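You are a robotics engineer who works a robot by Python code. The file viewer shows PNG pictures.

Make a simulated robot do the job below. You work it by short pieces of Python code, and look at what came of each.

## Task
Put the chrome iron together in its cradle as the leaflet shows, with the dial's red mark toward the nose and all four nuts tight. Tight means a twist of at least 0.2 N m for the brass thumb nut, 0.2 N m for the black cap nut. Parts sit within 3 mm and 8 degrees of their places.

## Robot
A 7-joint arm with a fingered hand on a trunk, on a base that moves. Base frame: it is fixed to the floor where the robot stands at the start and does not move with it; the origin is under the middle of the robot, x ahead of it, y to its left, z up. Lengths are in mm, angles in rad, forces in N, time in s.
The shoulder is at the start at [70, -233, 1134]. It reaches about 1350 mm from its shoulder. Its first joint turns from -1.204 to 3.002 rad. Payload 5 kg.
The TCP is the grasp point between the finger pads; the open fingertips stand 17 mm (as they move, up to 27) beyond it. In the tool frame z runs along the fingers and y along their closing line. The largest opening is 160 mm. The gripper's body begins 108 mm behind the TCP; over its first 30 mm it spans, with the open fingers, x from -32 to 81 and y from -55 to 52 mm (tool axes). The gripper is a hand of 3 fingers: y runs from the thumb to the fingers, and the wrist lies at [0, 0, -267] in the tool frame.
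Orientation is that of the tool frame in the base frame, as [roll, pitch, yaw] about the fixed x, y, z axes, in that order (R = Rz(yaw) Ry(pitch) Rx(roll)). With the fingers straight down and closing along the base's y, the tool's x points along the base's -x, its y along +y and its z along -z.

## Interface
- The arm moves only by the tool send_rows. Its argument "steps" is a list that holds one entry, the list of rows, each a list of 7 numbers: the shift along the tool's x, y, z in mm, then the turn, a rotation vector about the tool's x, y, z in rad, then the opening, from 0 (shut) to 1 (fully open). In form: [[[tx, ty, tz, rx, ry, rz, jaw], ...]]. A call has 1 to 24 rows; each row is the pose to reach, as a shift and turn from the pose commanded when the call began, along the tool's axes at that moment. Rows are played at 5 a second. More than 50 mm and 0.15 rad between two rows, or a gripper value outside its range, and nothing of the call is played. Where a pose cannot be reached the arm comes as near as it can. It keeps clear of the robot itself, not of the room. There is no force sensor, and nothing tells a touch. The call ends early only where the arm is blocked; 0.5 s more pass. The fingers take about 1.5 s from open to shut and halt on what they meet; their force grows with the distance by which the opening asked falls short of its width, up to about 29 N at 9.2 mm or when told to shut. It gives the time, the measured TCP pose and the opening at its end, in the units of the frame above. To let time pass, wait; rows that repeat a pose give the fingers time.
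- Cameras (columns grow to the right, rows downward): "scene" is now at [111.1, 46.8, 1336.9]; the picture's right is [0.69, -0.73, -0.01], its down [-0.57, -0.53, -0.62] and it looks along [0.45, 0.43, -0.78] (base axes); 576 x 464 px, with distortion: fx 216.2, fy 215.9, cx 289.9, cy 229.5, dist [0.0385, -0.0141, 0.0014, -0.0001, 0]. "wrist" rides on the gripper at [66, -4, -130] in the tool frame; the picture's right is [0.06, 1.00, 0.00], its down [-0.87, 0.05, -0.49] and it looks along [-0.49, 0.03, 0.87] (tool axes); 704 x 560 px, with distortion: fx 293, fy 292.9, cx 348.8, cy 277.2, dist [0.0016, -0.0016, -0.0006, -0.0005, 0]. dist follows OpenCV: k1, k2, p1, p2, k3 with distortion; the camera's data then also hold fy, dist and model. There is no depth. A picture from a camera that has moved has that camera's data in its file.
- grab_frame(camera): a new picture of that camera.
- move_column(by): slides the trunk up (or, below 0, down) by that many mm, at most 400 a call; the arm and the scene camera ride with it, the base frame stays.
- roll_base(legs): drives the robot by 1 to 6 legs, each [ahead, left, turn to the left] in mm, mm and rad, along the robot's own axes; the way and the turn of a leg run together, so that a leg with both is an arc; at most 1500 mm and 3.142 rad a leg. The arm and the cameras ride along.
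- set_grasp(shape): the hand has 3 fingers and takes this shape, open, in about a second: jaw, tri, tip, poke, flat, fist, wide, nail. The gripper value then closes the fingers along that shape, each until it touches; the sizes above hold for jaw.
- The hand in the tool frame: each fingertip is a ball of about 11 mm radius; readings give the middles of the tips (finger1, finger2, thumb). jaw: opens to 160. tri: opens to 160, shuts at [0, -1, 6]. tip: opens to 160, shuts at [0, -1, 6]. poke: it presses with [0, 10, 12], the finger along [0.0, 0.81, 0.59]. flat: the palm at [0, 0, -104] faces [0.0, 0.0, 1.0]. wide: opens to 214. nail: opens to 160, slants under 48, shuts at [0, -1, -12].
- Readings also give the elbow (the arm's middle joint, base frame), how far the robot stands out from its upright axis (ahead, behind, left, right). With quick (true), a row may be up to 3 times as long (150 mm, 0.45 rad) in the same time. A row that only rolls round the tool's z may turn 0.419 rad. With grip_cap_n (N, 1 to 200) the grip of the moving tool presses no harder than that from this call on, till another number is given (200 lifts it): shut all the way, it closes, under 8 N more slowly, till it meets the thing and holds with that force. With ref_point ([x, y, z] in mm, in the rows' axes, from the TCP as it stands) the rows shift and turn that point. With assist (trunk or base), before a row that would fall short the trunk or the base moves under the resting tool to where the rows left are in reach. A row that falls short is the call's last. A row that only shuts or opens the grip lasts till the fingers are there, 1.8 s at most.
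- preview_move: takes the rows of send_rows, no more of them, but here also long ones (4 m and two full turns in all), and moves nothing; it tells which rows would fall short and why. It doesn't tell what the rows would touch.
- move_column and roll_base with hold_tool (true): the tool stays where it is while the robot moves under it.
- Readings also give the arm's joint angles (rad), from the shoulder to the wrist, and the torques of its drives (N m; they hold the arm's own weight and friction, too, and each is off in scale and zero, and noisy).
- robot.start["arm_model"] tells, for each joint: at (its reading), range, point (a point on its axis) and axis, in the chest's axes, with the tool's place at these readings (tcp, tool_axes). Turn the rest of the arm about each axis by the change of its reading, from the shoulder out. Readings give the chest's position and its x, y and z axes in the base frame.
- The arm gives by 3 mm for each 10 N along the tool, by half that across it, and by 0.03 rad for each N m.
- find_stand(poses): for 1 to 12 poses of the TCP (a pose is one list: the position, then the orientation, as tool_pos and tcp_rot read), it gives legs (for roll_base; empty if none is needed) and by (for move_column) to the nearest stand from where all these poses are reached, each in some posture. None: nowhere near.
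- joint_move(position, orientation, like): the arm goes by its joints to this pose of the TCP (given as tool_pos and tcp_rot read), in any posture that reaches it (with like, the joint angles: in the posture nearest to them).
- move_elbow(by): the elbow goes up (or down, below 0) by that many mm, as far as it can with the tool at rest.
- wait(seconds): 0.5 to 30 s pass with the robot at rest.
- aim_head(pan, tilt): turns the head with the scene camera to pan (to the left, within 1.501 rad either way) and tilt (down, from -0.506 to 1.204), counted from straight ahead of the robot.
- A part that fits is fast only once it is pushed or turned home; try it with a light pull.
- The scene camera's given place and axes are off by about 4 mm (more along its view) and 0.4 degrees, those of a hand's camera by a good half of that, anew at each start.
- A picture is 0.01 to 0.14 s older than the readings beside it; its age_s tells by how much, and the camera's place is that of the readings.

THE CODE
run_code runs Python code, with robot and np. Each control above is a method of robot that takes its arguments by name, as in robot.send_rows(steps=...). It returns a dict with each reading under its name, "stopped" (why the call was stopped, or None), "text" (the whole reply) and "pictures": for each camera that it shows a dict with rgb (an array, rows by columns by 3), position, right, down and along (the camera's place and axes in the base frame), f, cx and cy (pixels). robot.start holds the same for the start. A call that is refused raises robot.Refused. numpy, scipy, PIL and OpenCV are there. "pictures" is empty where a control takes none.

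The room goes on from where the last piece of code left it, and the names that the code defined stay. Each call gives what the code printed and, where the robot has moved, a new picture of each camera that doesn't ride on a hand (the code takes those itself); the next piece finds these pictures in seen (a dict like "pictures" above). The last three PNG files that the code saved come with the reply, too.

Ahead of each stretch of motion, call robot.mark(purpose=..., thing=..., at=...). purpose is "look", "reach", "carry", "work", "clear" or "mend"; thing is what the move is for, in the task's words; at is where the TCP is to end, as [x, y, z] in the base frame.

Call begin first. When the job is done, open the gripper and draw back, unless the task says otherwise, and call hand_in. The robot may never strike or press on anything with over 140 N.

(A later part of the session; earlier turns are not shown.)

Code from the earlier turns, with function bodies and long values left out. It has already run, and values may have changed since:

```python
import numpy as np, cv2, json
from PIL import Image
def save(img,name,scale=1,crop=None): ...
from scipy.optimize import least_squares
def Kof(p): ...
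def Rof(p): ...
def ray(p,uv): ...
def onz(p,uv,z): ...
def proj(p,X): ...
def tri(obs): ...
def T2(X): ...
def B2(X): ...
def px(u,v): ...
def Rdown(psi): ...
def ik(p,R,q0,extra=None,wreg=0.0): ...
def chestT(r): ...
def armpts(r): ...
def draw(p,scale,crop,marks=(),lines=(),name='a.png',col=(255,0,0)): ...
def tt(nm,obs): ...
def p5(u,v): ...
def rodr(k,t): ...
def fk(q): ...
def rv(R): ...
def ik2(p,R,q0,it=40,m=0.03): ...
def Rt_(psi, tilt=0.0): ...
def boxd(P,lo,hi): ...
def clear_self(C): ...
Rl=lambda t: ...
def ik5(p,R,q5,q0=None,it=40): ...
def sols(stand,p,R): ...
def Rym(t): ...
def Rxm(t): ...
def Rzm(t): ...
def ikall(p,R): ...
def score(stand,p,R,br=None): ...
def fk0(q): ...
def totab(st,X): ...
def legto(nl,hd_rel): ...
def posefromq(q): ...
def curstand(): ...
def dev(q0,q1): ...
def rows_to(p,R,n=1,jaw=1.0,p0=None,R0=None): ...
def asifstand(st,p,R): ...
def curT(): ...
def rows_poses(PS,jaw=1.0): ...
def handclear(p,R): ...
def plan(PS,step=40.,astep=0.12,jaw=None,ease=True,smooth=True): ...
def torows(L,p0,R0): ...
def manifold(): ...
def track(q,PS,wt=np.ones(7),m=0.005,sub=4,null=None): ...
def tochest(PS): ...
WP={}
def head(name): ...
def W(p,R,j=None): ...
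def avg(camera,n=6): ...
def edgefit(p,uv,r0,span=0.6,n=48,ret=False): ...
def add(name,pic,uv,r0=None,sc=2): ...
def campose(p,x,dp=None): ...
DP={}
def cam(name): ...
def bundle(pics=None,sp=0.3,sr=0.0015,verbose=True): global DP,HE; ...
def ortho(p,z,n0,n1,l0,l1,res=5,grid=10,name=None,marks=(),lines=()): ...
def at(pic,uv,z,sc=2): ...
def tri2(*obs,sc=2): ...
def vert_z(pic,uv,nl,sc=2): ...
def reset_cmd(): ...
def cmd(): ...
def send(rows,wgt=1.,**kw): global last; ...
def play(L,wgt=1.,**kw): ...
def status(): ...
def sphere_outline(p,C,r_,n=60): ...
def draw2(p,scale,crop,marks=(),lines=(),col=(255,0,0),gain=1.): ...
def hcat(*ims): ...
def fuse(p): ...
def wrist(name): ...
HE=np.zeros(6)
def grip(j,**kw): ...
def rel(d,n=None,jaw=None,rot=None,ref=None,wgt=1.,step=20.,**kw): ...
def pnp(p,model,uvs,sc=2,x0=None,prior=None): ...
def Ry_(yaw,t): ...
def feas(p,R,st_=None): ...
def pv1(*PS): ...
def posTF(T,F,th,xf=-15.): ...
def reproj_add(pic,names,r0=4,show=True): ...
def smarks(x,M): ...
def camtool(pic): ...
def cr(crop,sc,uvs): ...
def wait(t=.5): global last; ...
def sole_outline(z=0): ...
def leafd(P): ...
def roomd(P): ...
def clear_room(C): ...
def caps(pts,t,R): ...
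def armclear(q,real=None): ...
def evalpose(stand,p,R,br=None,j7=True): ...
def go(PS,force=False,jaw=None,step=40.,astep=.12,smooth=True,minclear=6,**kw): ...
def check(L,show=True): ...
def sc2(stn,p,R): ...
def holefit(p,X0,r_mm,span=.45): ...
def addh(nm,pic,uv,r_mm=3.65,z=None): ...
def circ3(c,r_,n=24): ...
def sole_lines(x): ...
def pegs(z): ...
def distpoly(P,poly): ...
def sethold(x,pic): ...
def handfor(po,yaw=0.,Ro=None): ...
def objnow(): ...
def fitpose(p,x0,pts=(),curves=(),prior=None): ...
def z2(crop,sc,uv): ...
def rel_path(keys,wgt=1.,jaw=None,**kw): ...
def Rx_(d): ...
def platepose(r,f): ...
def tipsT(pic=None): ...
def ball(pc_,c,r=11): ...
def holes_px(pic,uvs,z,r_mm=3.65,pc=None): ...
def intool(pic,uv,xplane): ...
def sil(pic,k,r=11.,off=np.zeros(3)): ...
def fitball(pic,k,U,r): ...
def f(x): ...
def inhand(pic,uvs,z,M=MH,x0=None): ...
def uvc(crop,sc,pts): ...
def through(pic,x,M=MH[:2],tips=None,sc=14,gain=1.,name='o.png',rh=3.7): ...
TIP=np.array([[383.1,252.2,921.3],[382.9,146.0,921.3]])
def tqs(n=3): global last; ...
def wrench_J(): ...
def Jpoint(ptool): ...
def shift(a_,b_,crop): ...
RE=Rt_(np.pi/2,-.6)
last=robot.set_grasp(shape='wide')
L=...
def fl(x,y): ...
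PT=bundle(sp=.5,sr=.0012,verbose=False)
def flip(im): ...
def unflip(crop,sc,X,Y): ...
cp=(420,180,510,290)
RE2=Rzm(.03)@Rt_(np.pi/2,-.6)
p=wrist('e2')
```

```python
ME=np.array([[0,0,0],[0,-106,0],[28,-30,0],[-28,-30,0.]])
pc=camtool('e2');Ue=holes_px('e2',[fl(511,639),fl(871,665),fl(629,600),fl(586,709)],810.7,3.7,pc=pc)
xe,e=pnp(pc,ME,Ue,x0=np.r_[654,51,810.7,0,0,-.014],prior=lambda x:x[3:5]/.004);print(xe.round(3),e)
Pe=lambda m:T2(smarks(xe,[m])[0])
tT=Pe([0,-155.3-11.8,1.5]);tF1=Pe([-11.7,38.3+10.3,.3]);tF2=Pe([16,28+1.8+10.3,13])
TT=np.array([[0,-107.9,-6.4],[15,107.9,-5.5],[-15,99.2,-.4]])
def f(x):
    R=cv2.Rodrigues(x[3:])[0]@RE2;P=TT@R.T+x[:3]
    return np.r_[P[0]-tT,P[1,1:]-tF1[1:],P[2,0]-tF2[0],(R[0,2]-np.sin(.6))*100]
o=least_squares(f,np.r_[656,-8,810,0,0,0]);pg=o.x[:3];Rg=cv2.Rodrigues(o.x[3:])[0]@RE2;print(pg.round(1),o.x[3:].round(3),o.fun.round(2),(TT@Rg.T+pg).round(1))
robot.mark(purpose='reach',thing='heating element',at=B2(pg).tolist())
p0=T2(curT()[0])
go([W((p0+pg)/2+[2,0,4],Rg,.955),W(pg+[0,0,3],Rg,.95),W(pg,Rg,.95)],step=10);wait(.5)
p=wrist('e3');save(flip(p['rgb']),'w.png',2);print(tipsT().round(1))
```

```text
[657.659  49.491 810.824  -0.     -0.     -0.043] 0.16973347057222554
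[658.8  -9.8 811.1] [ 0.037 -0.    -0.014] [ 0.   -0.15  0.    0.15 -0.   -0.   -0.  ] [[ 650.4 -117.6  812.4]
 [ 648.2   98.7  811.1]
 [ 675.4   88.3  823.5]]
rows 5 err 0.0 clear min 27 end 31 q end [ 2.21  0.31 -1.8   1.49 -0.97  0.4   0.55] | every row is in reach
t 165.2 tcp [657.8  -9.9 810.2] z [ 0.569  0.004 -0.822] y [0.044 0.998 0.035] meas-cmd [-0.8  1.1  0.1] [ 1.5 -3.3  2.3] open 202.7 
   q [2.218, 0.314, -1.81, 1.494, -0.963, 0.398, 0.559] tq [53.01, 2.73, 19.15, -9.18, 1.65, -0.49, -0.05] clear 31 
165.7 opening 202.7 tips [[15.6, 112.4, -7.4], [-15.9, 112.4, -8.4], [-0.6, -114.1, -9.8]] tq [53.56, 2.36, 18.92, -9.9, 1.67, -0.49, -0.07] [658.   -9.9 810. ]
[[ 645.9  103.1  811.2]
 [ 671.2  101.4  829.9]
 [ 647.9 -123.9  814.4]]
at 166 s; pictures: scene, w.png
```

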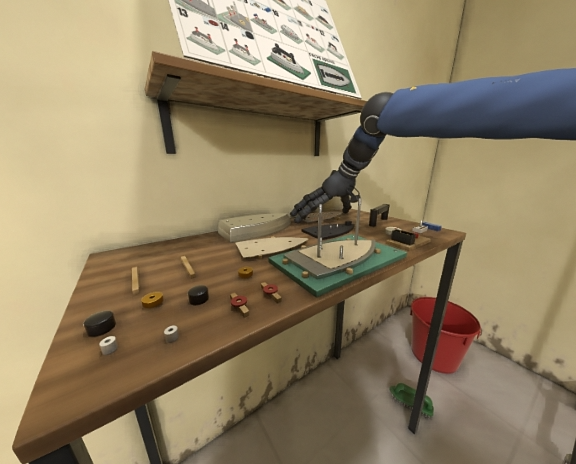

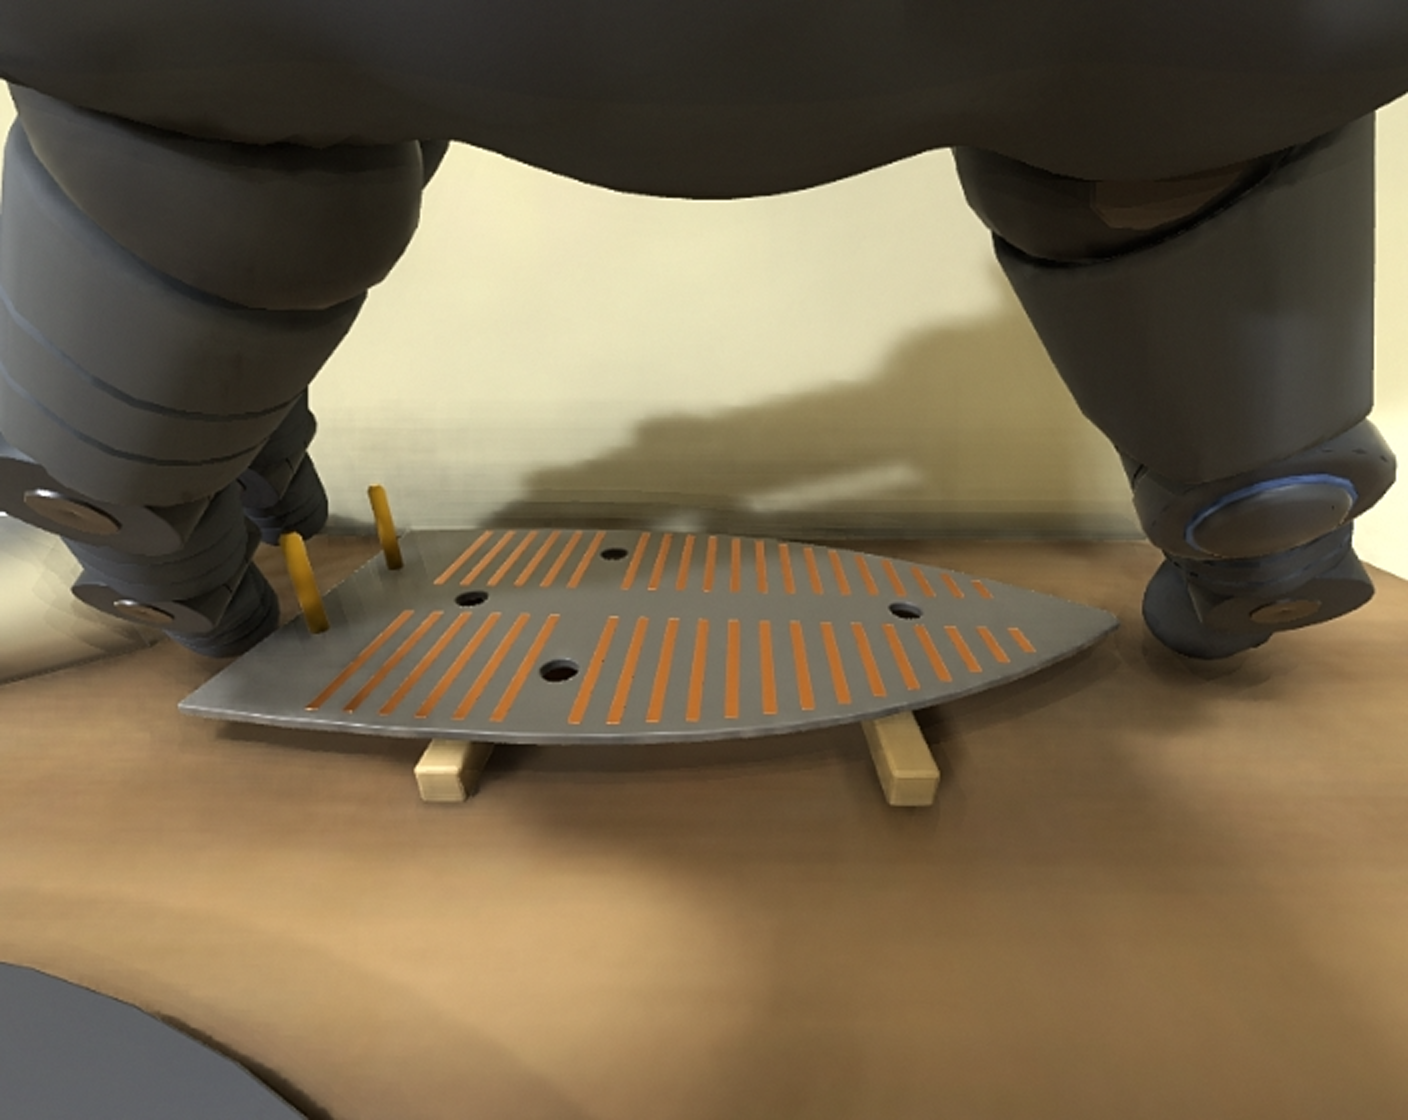

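```python
def elpose(pic,uvs,z=810.7,sig=.004,x0=None):
    pc=camtool(pic);U_=holes_px(pic,uvs,z,3.7,pc=pc)
    x_,e=pnp(pc,ME,U_,x0=np.r_[654,51,810.7,0,0,-.014] if x0 is None else x0,prior=lambda x:x[3:5]/sig);print(pic,x_.round(3),round(e,2));return x_,U_
elpose('e1',[fl(565,641),fl(835,660),fl(652,609),fl(626,691)])
elpose('e2',[fl(511,639),fl(871,665),fl(629,600),fl(586,709)])
xe,Ue=elpose('e3',[fl(471,598),fl(905,610),fl(614,554),fl(559,670)])
elpose('e3',[fl(471,598),fl(905,610),fl(614,554),fl(559,670)],sig=1)
for k in('e1','e2','e3'):
    ortho(camtool(k),810.7,590,720,-120,100,res=3,name=f'o{k}.png');
save(np.vstack([np.array(Image.open(f'o{k}.png')) for k in('e1','e2','e3')]),'o.png')
```

```text
e1 [654.401  52.172 811.768  -0.     -0.     -0.017] 0.32
e2 [657.659  49.491 810.824  -0.     -0.     -0.043] 0.17
e3 [656.295  49.597 810.756  -0.     -0.     -0.042] 0.32
e3 [656.439  49.622 810.701  -0.001  -0.006  -0.043] 0.11
at 166 s; pictures: oe2.png, oe3.png, o.png
```

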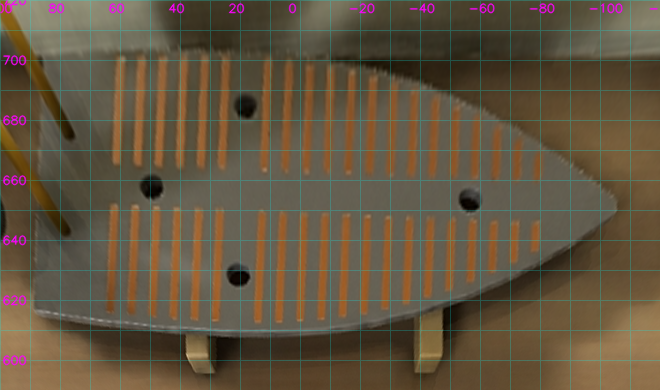

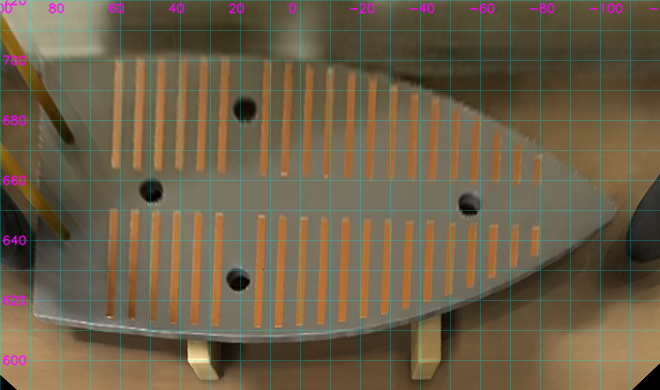

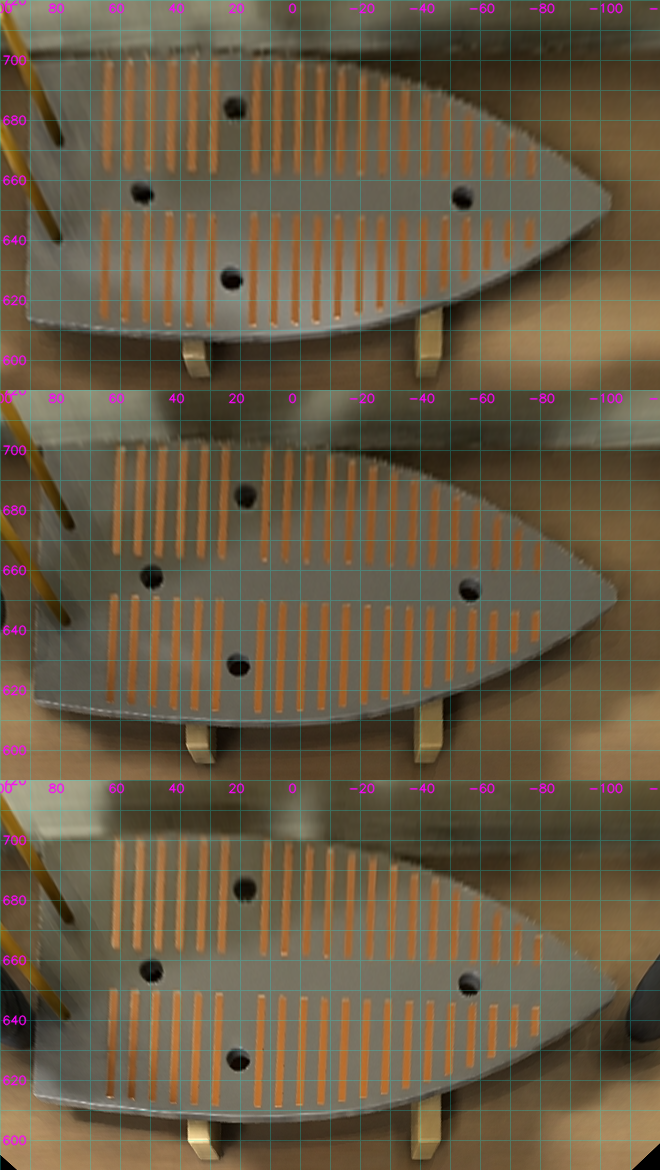

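```python
rel_path([([-1,.8,1.2],)])
grip(0,grip_cap_n=7.5);wait(1.)
p=wrist('e4');save(flip(p['rgb']),'w.png',2);print(tipsT().round(1))
xe,Ue=elpose('e4',Ue,sig=1)
Re=cv2.Rodrigues(xe[3:])[0];print(((tipsT()-xe[:3])@Re).round(1))
```

```text
t 166.4 tcp [658.1  -9.6 811.5] z [ 0.569  0.004 -0.822] y [0.044 0.998 0.035] meas-cmd [0.3 0.6 0. ] [ 1.6 -3.2  2. ] open 202.7 
   q [2.22, 0.314, -1.808, 1.496, -0.965, 0.398, 0.559] tq [52.88, 1.47, 18.59, -8.94, 1.69, -0.45, -0.08] clear 32 
opening 189.3 tips [[15.0, 109.2, -5.5], [-15.2, 98.8, 0.8], [0.8, -106.7, -4.5]]
168.5 opening 189.4 tips [[15.6, 106.7, -4.1], [-14.5, 97.9, 1.0], [0.2, -104.8, -3.8]] tq [50.97, 2.33, 17.58, -8.36, 1.5, -0.09, 0.05] [657.6 -10.7 812.1]
[[ 647.1   96.6  810. ]
 [ 674.3   86.2  822.6]
 [ 650.7 -115.4  811.8]]
e4 [660.467  48.539 810.714  -0.001  -0.004  -0.061] 0.14
[[ -16.3   47.2   -0.6]
 [  11.6   38.5   11.9]
 [   0.3 -164.2    1. ]]
at 168 s; pictures: scene, w.png
```

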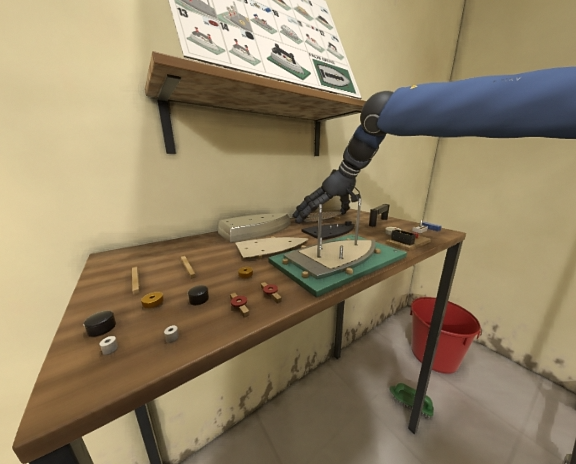

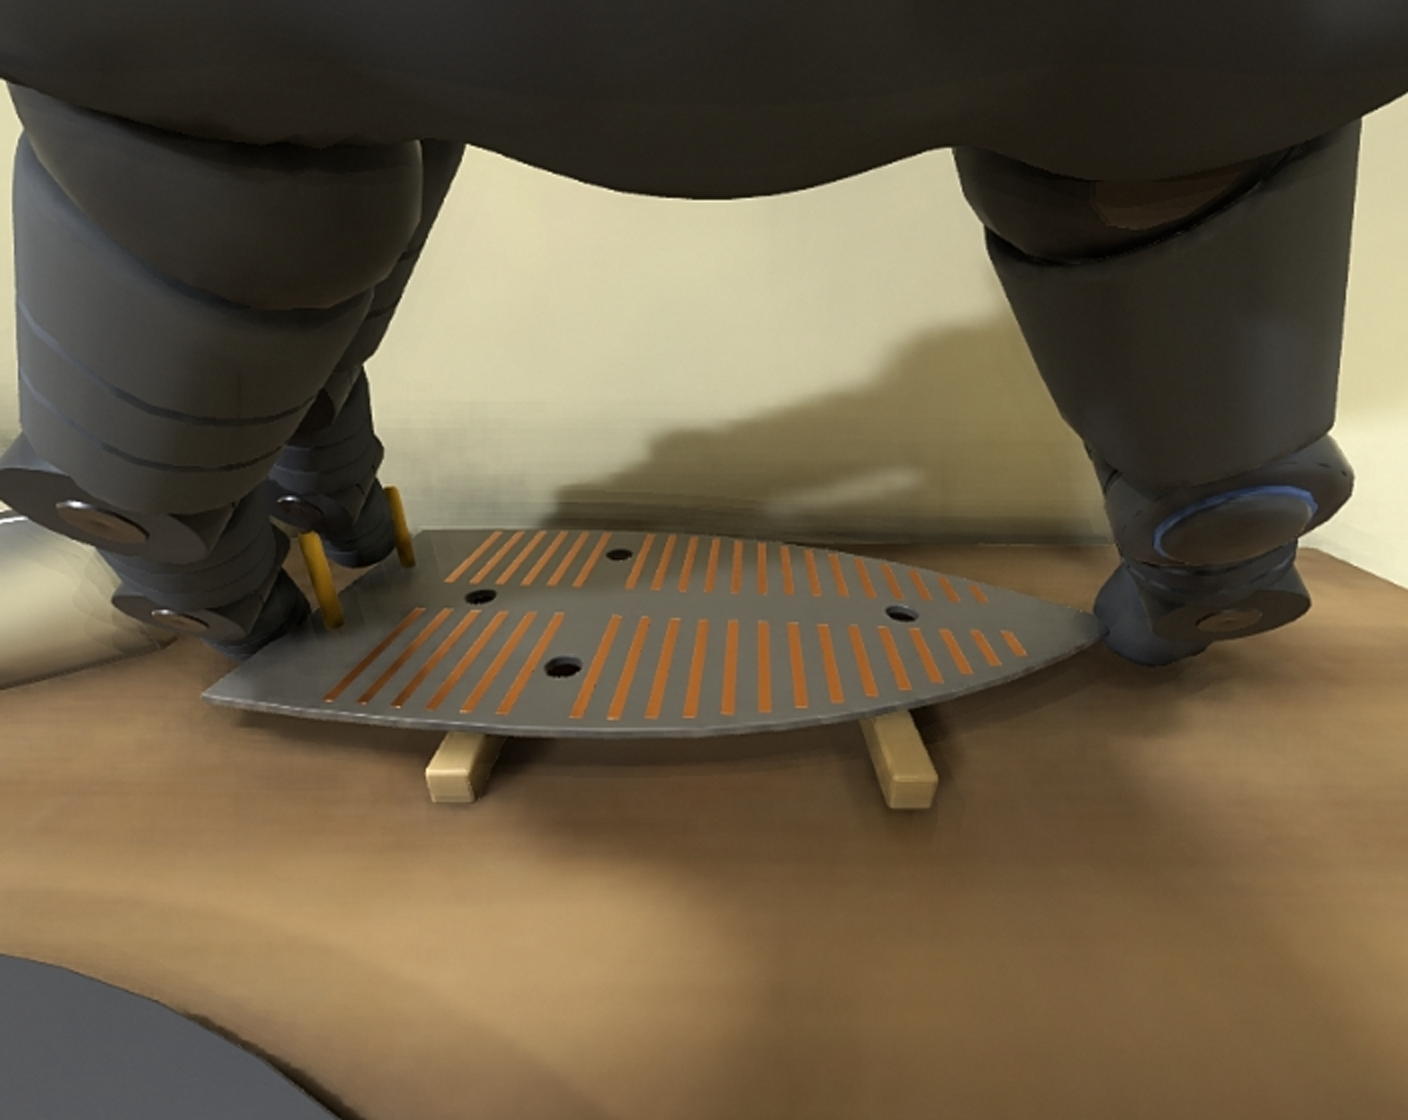

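```python
robot.mark(purpose='carry',thing='heating element',at=B2([385,192,935]).tolist())
rel_path([([0,0,3],),([-1,0,8],)]);print(last['fingertips'])
def elhand(pic):
    global xe,Ue
    wrist(pic);xe,Ue=elpose(pic,Ue,z=xe[2]+T2(WP[pic]['tp'])[2]-ZL[0],sig=1,x0=xe);ZL[0]=T2(WP[pic]['tp'])[2];sethold(xe,pic)
    Re=cv2.Rodrigues(xe[3:])[0];print(((tipsT()-xe[:3])@Re).round(1).tolist(),Ue.round(1).tolist())
ZL=[812.1];elhand('e5');wait(1.5);elhand('e6');save(flip(WP['e6']['rgb']),'w.png',2)
```

```text
t 169.2 tcp [658.4  -9.8 818.7] z [ 0.567  0.005 -0.823] y [0.042 0.998 0.035] meas-cmd [ 1.3  0.1 -0.7] [ 1.7 -1.2  3.4] open 189.3 
   q [2.227, 0.312, -1.805, 1.487, -0.972, 0.408, 0.555] tq [52.45, 1.64, 17.92, -10.19, 1.69, -0.51, -0.04] clear 29 
[[15.6, 106.7, -4.1], [-14.5, 97.9, 1.0], [0.2, -104.8, -3.8]]
e5 [661.617  49.645 816.94    0.002  -0.008  -0.062] 0.09
in hand [ 1.6 59.5  3.6] [ 0.012 -2.547 -0.05 ]
[[-16.9, 46.9, 0.1], [11.1, 38.3, 12.4], [0.3, -164.4, 1.4]] [[926.4, 521.9], [507.2, 504.6], [788.6, 563.9], [844.9, 451.1]]
170.7 opening 189.3 tips [[15.6, 106.7, -4.1], [-14.5, 97.9, 1.0], [0.2, -104.8, -3.8]] tq [53.58, 2.86, 19.34, -9.29, 1.83, -0.62, -0.04] [658.4 -10.  818.4]
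e6 [661.72   49.54  816.617   0.001  -0.009  -0.063] 0.1
in hand [ 1.5 59.5  3.6] [ 0.013 -2.548 -0.051]
[[-17.0, 46.9, 0.1], [11.0, 38.2, 12.5], [0.4, -164.5, 1.4]] [[926.6, 522.0], [507.4, 504.6], [788.4, 563.9], [845.1, 451.0]]
at 171 s; pictures: scene, w.png
```

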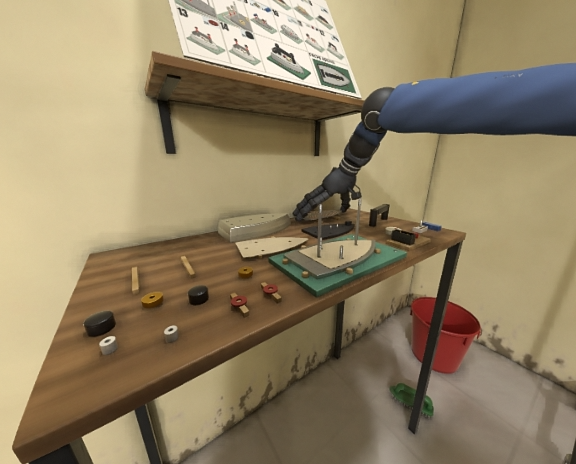

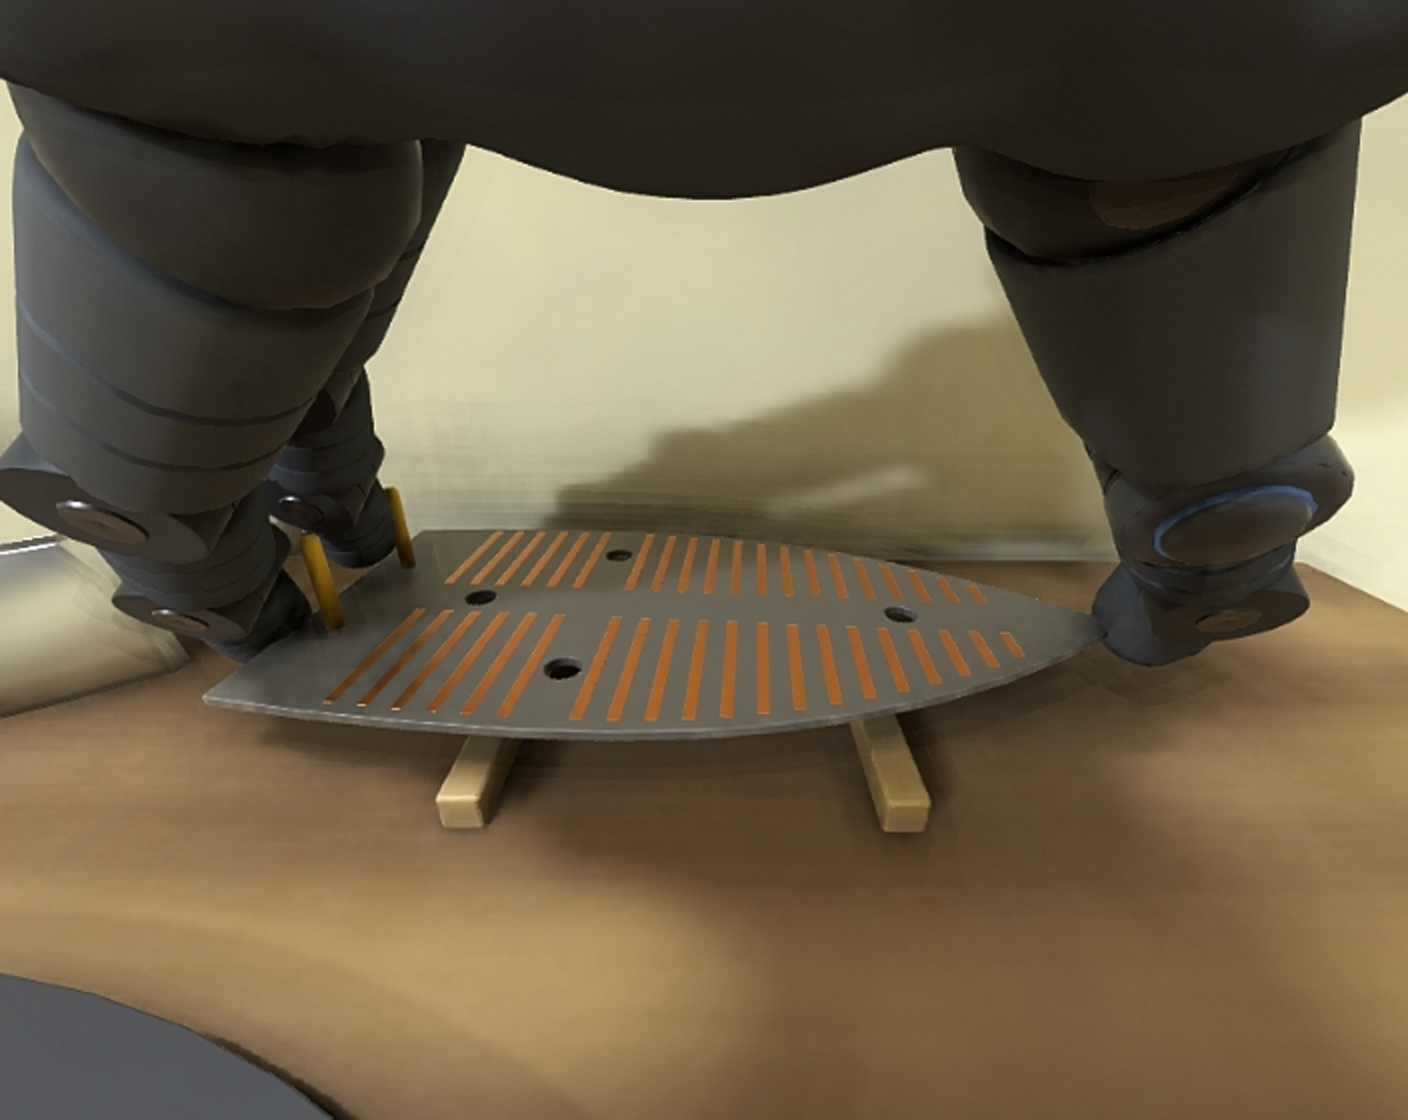

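```python
def Wo(po,yaw=0.): return W(*handfor(po,yaw))
robot.mark(purpose='carry',thing='heating element',at=B2(handfor([383.1,252.2,830],0.)[0]).tolist())
go([Wo([622,52,842],-.06),Wo([560,78,884],-.04),Wo([480,150,936],-.02),Wo([412,236,946],0),Wo([383.1,252.2,931],-.002)],step=30)
ZL[0]=T2(curT()[0])[2];xe=objnow();elhand('e7');save(flip(WP['e7']['rgb']),'w.png',2)
```

```text
rows 14 err 0.0 clear min 32 end 163 q end [ 2.51  0.63 -1.54  2.07 -1.11  0.57  0.91] | every row is in reach
t 173.9 tcp [382.9 192.4 935.1] z [ 0.563  0.034 -0.826] y [-0.013  0.999  0.033] meas-cmd [ 0.7 -0.2  1.1] [ 0.5 -6.  -2.5] open 189.3 
   q [2.501, 0.627, -1.536, 2.073, -1.105, 0.567, 0.916] tq [32.46, -6.33, 14.44, -12.64, 1.25, -0.81, -0.1] clear 165 
e7 [382.983 252.066 932.694  -0.003  -0.01   -0.01 ] 0.12
in hand [ 1.8 59.6  4.1] [ 0.014 -2.553 -0.055]
[[-17.1, 46.8, 0.8], [11.0, 38.2, 13.0], [0.6, -164.5, 1.5]] [[926.5, 520.4], [507.7, 503.6], [788.2, 563.2], [845.3, 449.0]]
at 174 s; pictures: scene, w.png
```

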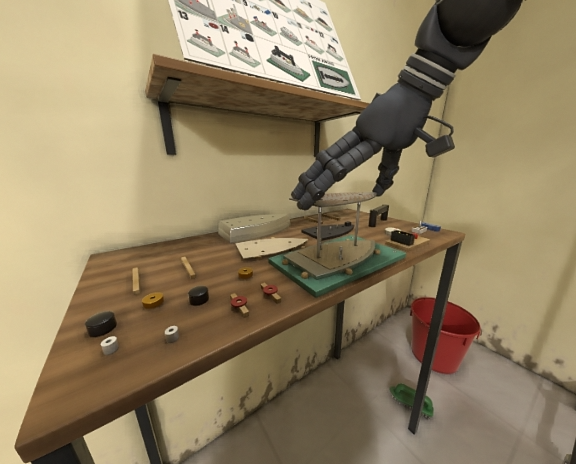

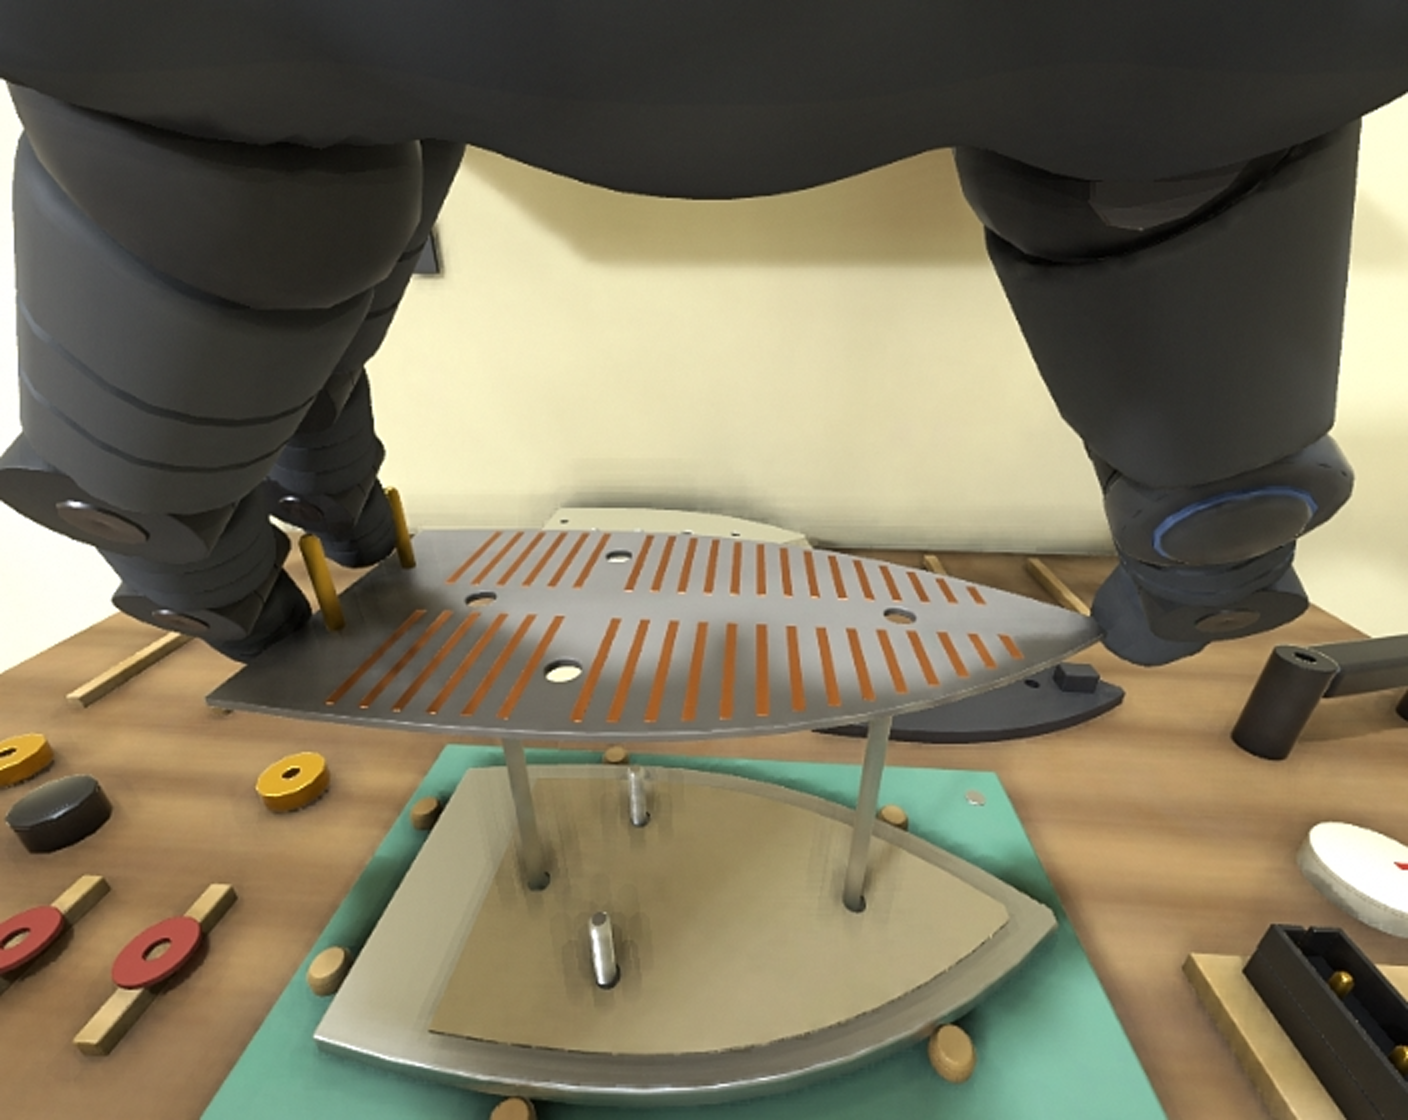

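```python
def studoff(p,c,zs,r=2.75,span=6.):
    """sideways offsets (mm) of an upright rod from the table point c, seen from camera p"""
    o=T2(p['position']);d=np.r_[(np.array(c[:2])-o[:2]),0];d/=np.linalg.norm(d);u=np.array([-d[1],d[0],0]);s=np.arange(-span,span,.05);out=[]
    for z in zs:
        V=0
        for dz in np.linspace(-2.5,2.5,7):
            U_=proj(p,B2(np.r_[c[:2],z+dz]+np.outer(s,u)));V=V+cv2.remap(p['rgb'].astype(np.float32),U_[None,:,0].astype(np.float32),U_[None,:,1].astype(np.float32),cv2.INTER_CUBIC)[0]
        G=np.linalg.norm(V[10:]-V[:-10],axis=1)/7;sm=s[5:-5];best=max((G[i]+G[i+w_],i,w_) for w_ in range(int(r*40)-12,int(r*40)+13) for i in range(len(G)-w_))
        out.append((z,(sm[best[1]]+sm[best[1]+best[2]])/2,best[2]*.05,min(G[best[1]],G[best[1]+best[2]])))
    return np.array(out),u
pc=camtool('e7')
for t in TIP:
    o_,u=studoff(pc,t,[828,838,848,858,868,876]);print(u.round(3),o_.round(2).tolist())
for cr_ in[(370,195,440,230),(280,195,340,240),(330,255,440,285)]:print(shift('e6','e7',cr_),shift('e5','e6',cr_))
L=[B2(np.array([[t[0],t[1],818],[t[0],t[1],921.3]])) for t in TIP]+[smarks(xe,circ3(m,3.7)) for m in ME]
save(flip(draw2(pc,5,(220,60,500,300),lines=L)),'o.png')
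```

```text
[-0.467  0.884  0.   ] [[828.0, 1.05, 6.1, 3.77], [838.0, 0.85, 6.1, 0.97], [848.0, -1.03, 5.35, 20.09], [858.0, -1.15, 5.3, 21.21], [868.0, -1.05, 5.4, 32.23], [876.0, -1.28, 5.55, 13.8]]
[0.289 0.957 0.   ] [[828.0, -0.65, 6.1, 20.94], [838.0, 0.02, 5.55, 20.1], [848.0, 0.1, 5.3, 11.98], [858.0, -0.23, 5.15, 6.09], [868.0, -1.4, 6.1, 6.55], [876.0, 0.1, 5.4, 50.24]]
Traceback (most recent call last):
  File "code135", line 15, in <module>
    for cr_ in[(370,195,440,230),(280,195,340,240),(330,255,440,285)]:print(shift('e6','e7',cr_),shift('e5','e6',cr_))
                                                                            ~~~~~^^^^^^^^^^^^^^^
  File "code124", line 7, in shift
    w_=np.eye(2,3,dtype=np.float32);cv2.findTransformECC(A,B,w_,cv2.MOTION_TRANSLATION,(3,100,1e-6),None,3);return w_[:,2].round(2)
                                    ~~~~~~~~~~~~~~~~~~~~^^^^^^^^^^^^^^^^^^^^^^^^^^^^^^^^^^^^^^^^^^^^^^^^^^^
cv2.error: OpenCV(4.12.0) /io/opencv/modules/video/src/ecc.cpp:589: error: (-7:Iterations do not converge) The algorithm stopped before its convergence. The correlation is going to be minimized. Images may be uncorrelated or non-overlapped in function 'findTransformECC'
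at 174 s; pictures: none, as the robot has not moved
```

```python
def shift2(a_,b_,crop):
    x0,y0,x1,y1=crop;g=lambda k:(lambda im:(im[...,0]-im[...,2])/(im.sum(-1)+1))(WP[k]['rgb'].astype(np.float32))[y0:y1,x0:x1].copy()
    w_=np.eye(2,3,dtype=np.float32);cv2.findTransformECC(g(a_),g(b_),w_,cv2.MOTION_TRANSLATION,(3,100,1e-6),None,3);return w_[:,2].round(2)
for cr_ in[(440,200,520,230),(290,200,400,240),(400,262,470,288),(215,222,280,250)]:
    try:print(shift2('e6','e7',cr_))
    except Exception as ex:print('x')
L=[B2(np.array([[t[0],t[1],818],[t[0],t[1],921.3]])) for t in TIP]+[smarks(xe,circ3(m,3.7)) for m in ME]
save(flip(draw2(pc,6,(240,80,480,290),lines=L)),'o.png')
```

```text
[-0.08 -0.85]
[ 0.33 -1.22]
[ 0.19 -0.06]
[ 0.47 -0.78]
at 174 s; pictures: o.png
```

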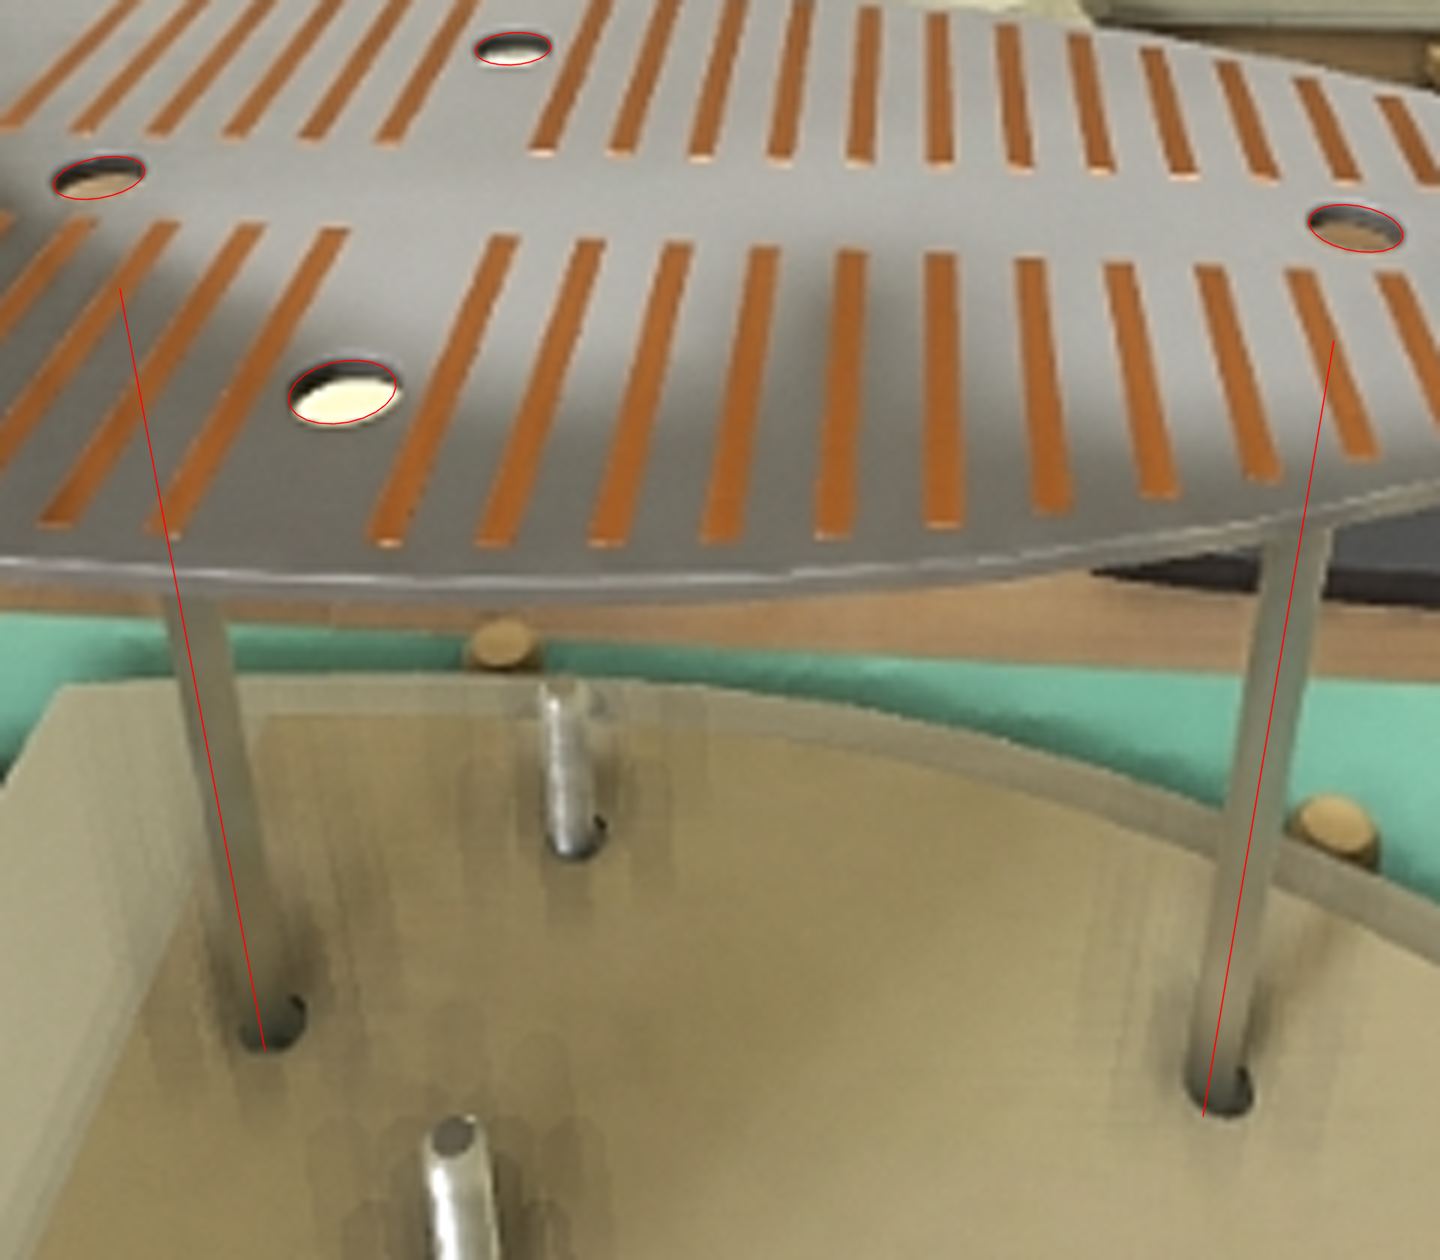

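```python
cp=(380,20,560,190);ims=[]
for X in([355,222,844],[411,222,844],[334,298,818],[432,298,818],[383,79,818]):
    uv=proj(pc,B2(X));c_=np.round([uv[0]-14,uv[1]-14,uv[0]+14,uv[1]+14]).astype(int);ims.append(flip(draw2(pc,10,c_,gain=1.2)));print(c_)
save(np.hstack(ims),'o.png')
for t in([356.3,221.7],[412.3,221.5]):
    o_,u=studoff(pc,t,[826,831,836],r=3);print(u.round(3),o_.round(2).tolist())
```

```text
[391  80 419 108]
[372 157 400 185]
[533  22 561  50]
[455 158 483 186]
[161  82 189 110]
[-0.345  0.939  0.   ] [[826.0, -0.23, 5.75, 88.92], [831.0, -0.33, 5.65, 110.09], [836.0, -0.35, 5.4, 104.09]]
[-0.229  0.973  0.   ] [[826.0, 0.1, 5.7, 37.69], [831.0, -0.2, 5.5, 23.18], [836.0, -1.23, 6.45, 2.32]]
at 174 s; pictures: o.png
```

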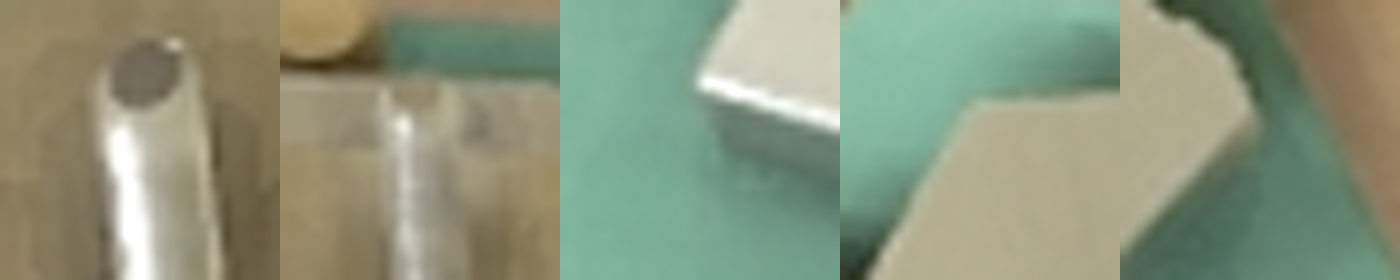

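```python
ref=[382.5,199,932]
rel_path([([1.85,-.45,-z],[.003,.006,.009],ref) for z in(2,5,8,11,15,20)])
elhand('e8');save(flip(draw2(WP['e8'],4,(140,150,540,330))),'w.png')
```

```text
t 175.6 tcp [385.2 192.  914. ] z [ 0.553  0.039 -0.833] y [-0.021  0.999  0.033] meas-cmd [ 1.  -0.2  0. ] [-2.5 -0.1 -2.5] open 187.1 
   q [2.477, 0.625, -1.539, 2.094, -1.1, 0.55, 0.916] tq [32.76, -7.02, 13.82, -13.26, 0.96, -0.68, -0.06] clear 145 
e8 [386.556 252.668 909.359  -0.025  -0.015  -0.032] 1.16
in hand [ 1.5 60.5  7. ] [ 0.045 -2.569 -0.095]
[[-18.8, 41.9, 2.2], [10.2, 33.8, 14.5], [4.6, -162.1, -0.8]] [[924.5, 518.9], [510.7, 501.4], [789.8, 559.6], [852.1, 443.0]]
at 176 s; pictures: scene, w.png
```

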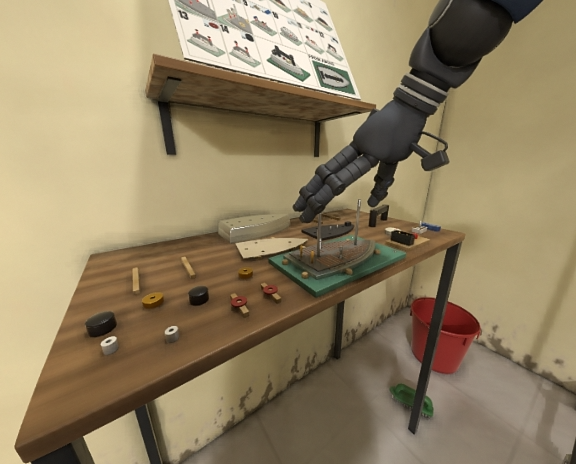

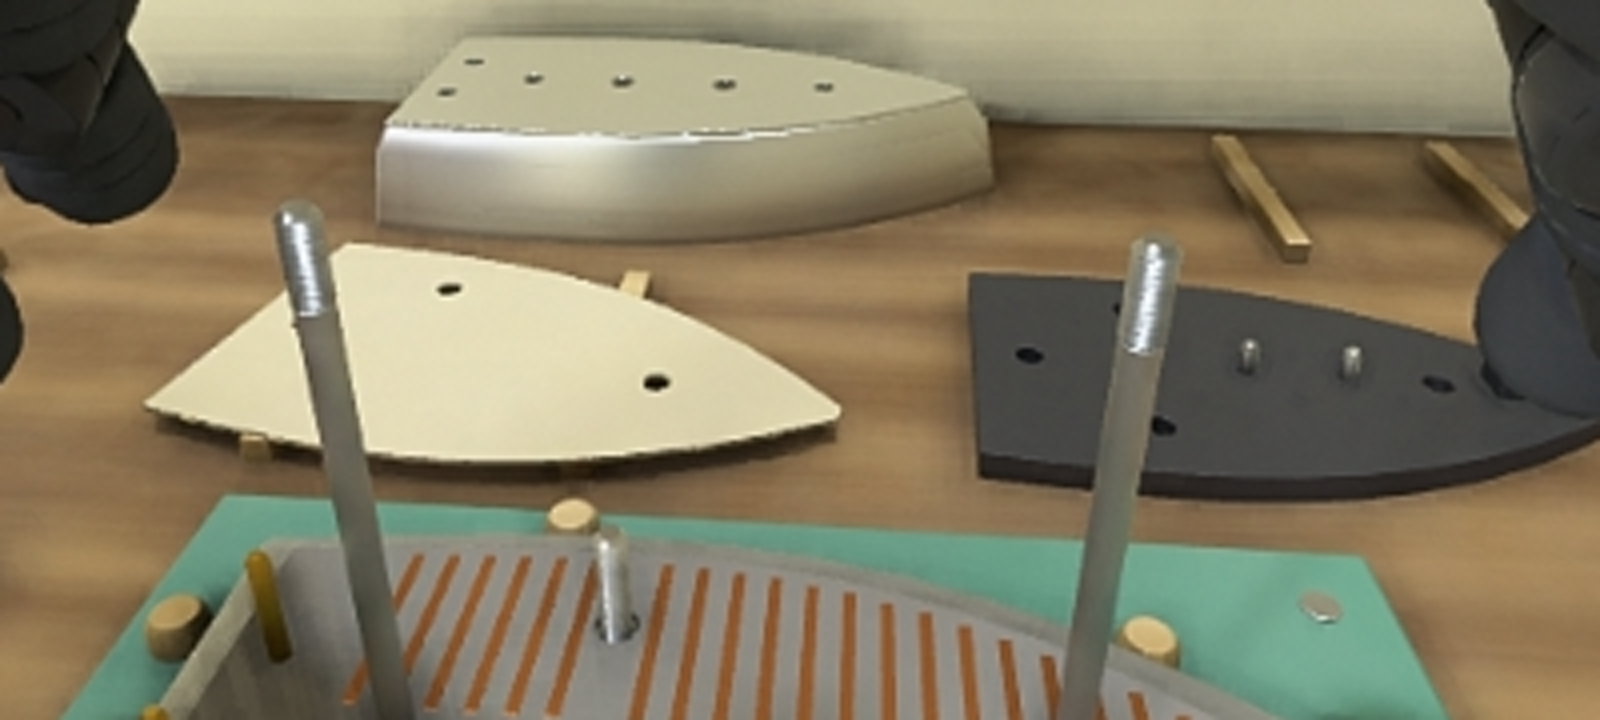

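```python
robot.mark(purpose='clear',thing='heating element',at=B2([383,192,945]).tolist())
rel([-2,0,30],n=2,jaw=.86,grip_cap_n=200);print(last['fingertips'])
p=wrist('e9');save(flip(p['rgb']),'w.png',2)
h=head('h');save(draw2(h,8,(270,190,420,290),gain=1.2),'h.png')
save(flip(draw2(WP['e8'],4,(150,0,560,200))),'o.png')
```

```text
t 177.0 tcp [381.9 191.6 944.4] z [ 0.551  0.042 -0.834] y [-0.022  0.999  0.036] meas-cmd [-0.3 -0.5  0.3] [-0.2  1.8 -1.9] open 175.3 
   q [2.512, 0.618, -1.539, 2.046, -1.117, 0.599, 0.888] tq [31.43, -6.84, 13.79, -12.13, 1.2, -0.89, 0.01] clear 175 
[[15.0, 101.2, -0.4], [-14.7, 102.1, -1.0], [-0.5, -103.9, -2.0]]
at 177 s; pictures: scene, w.png, h.png, o.png
```

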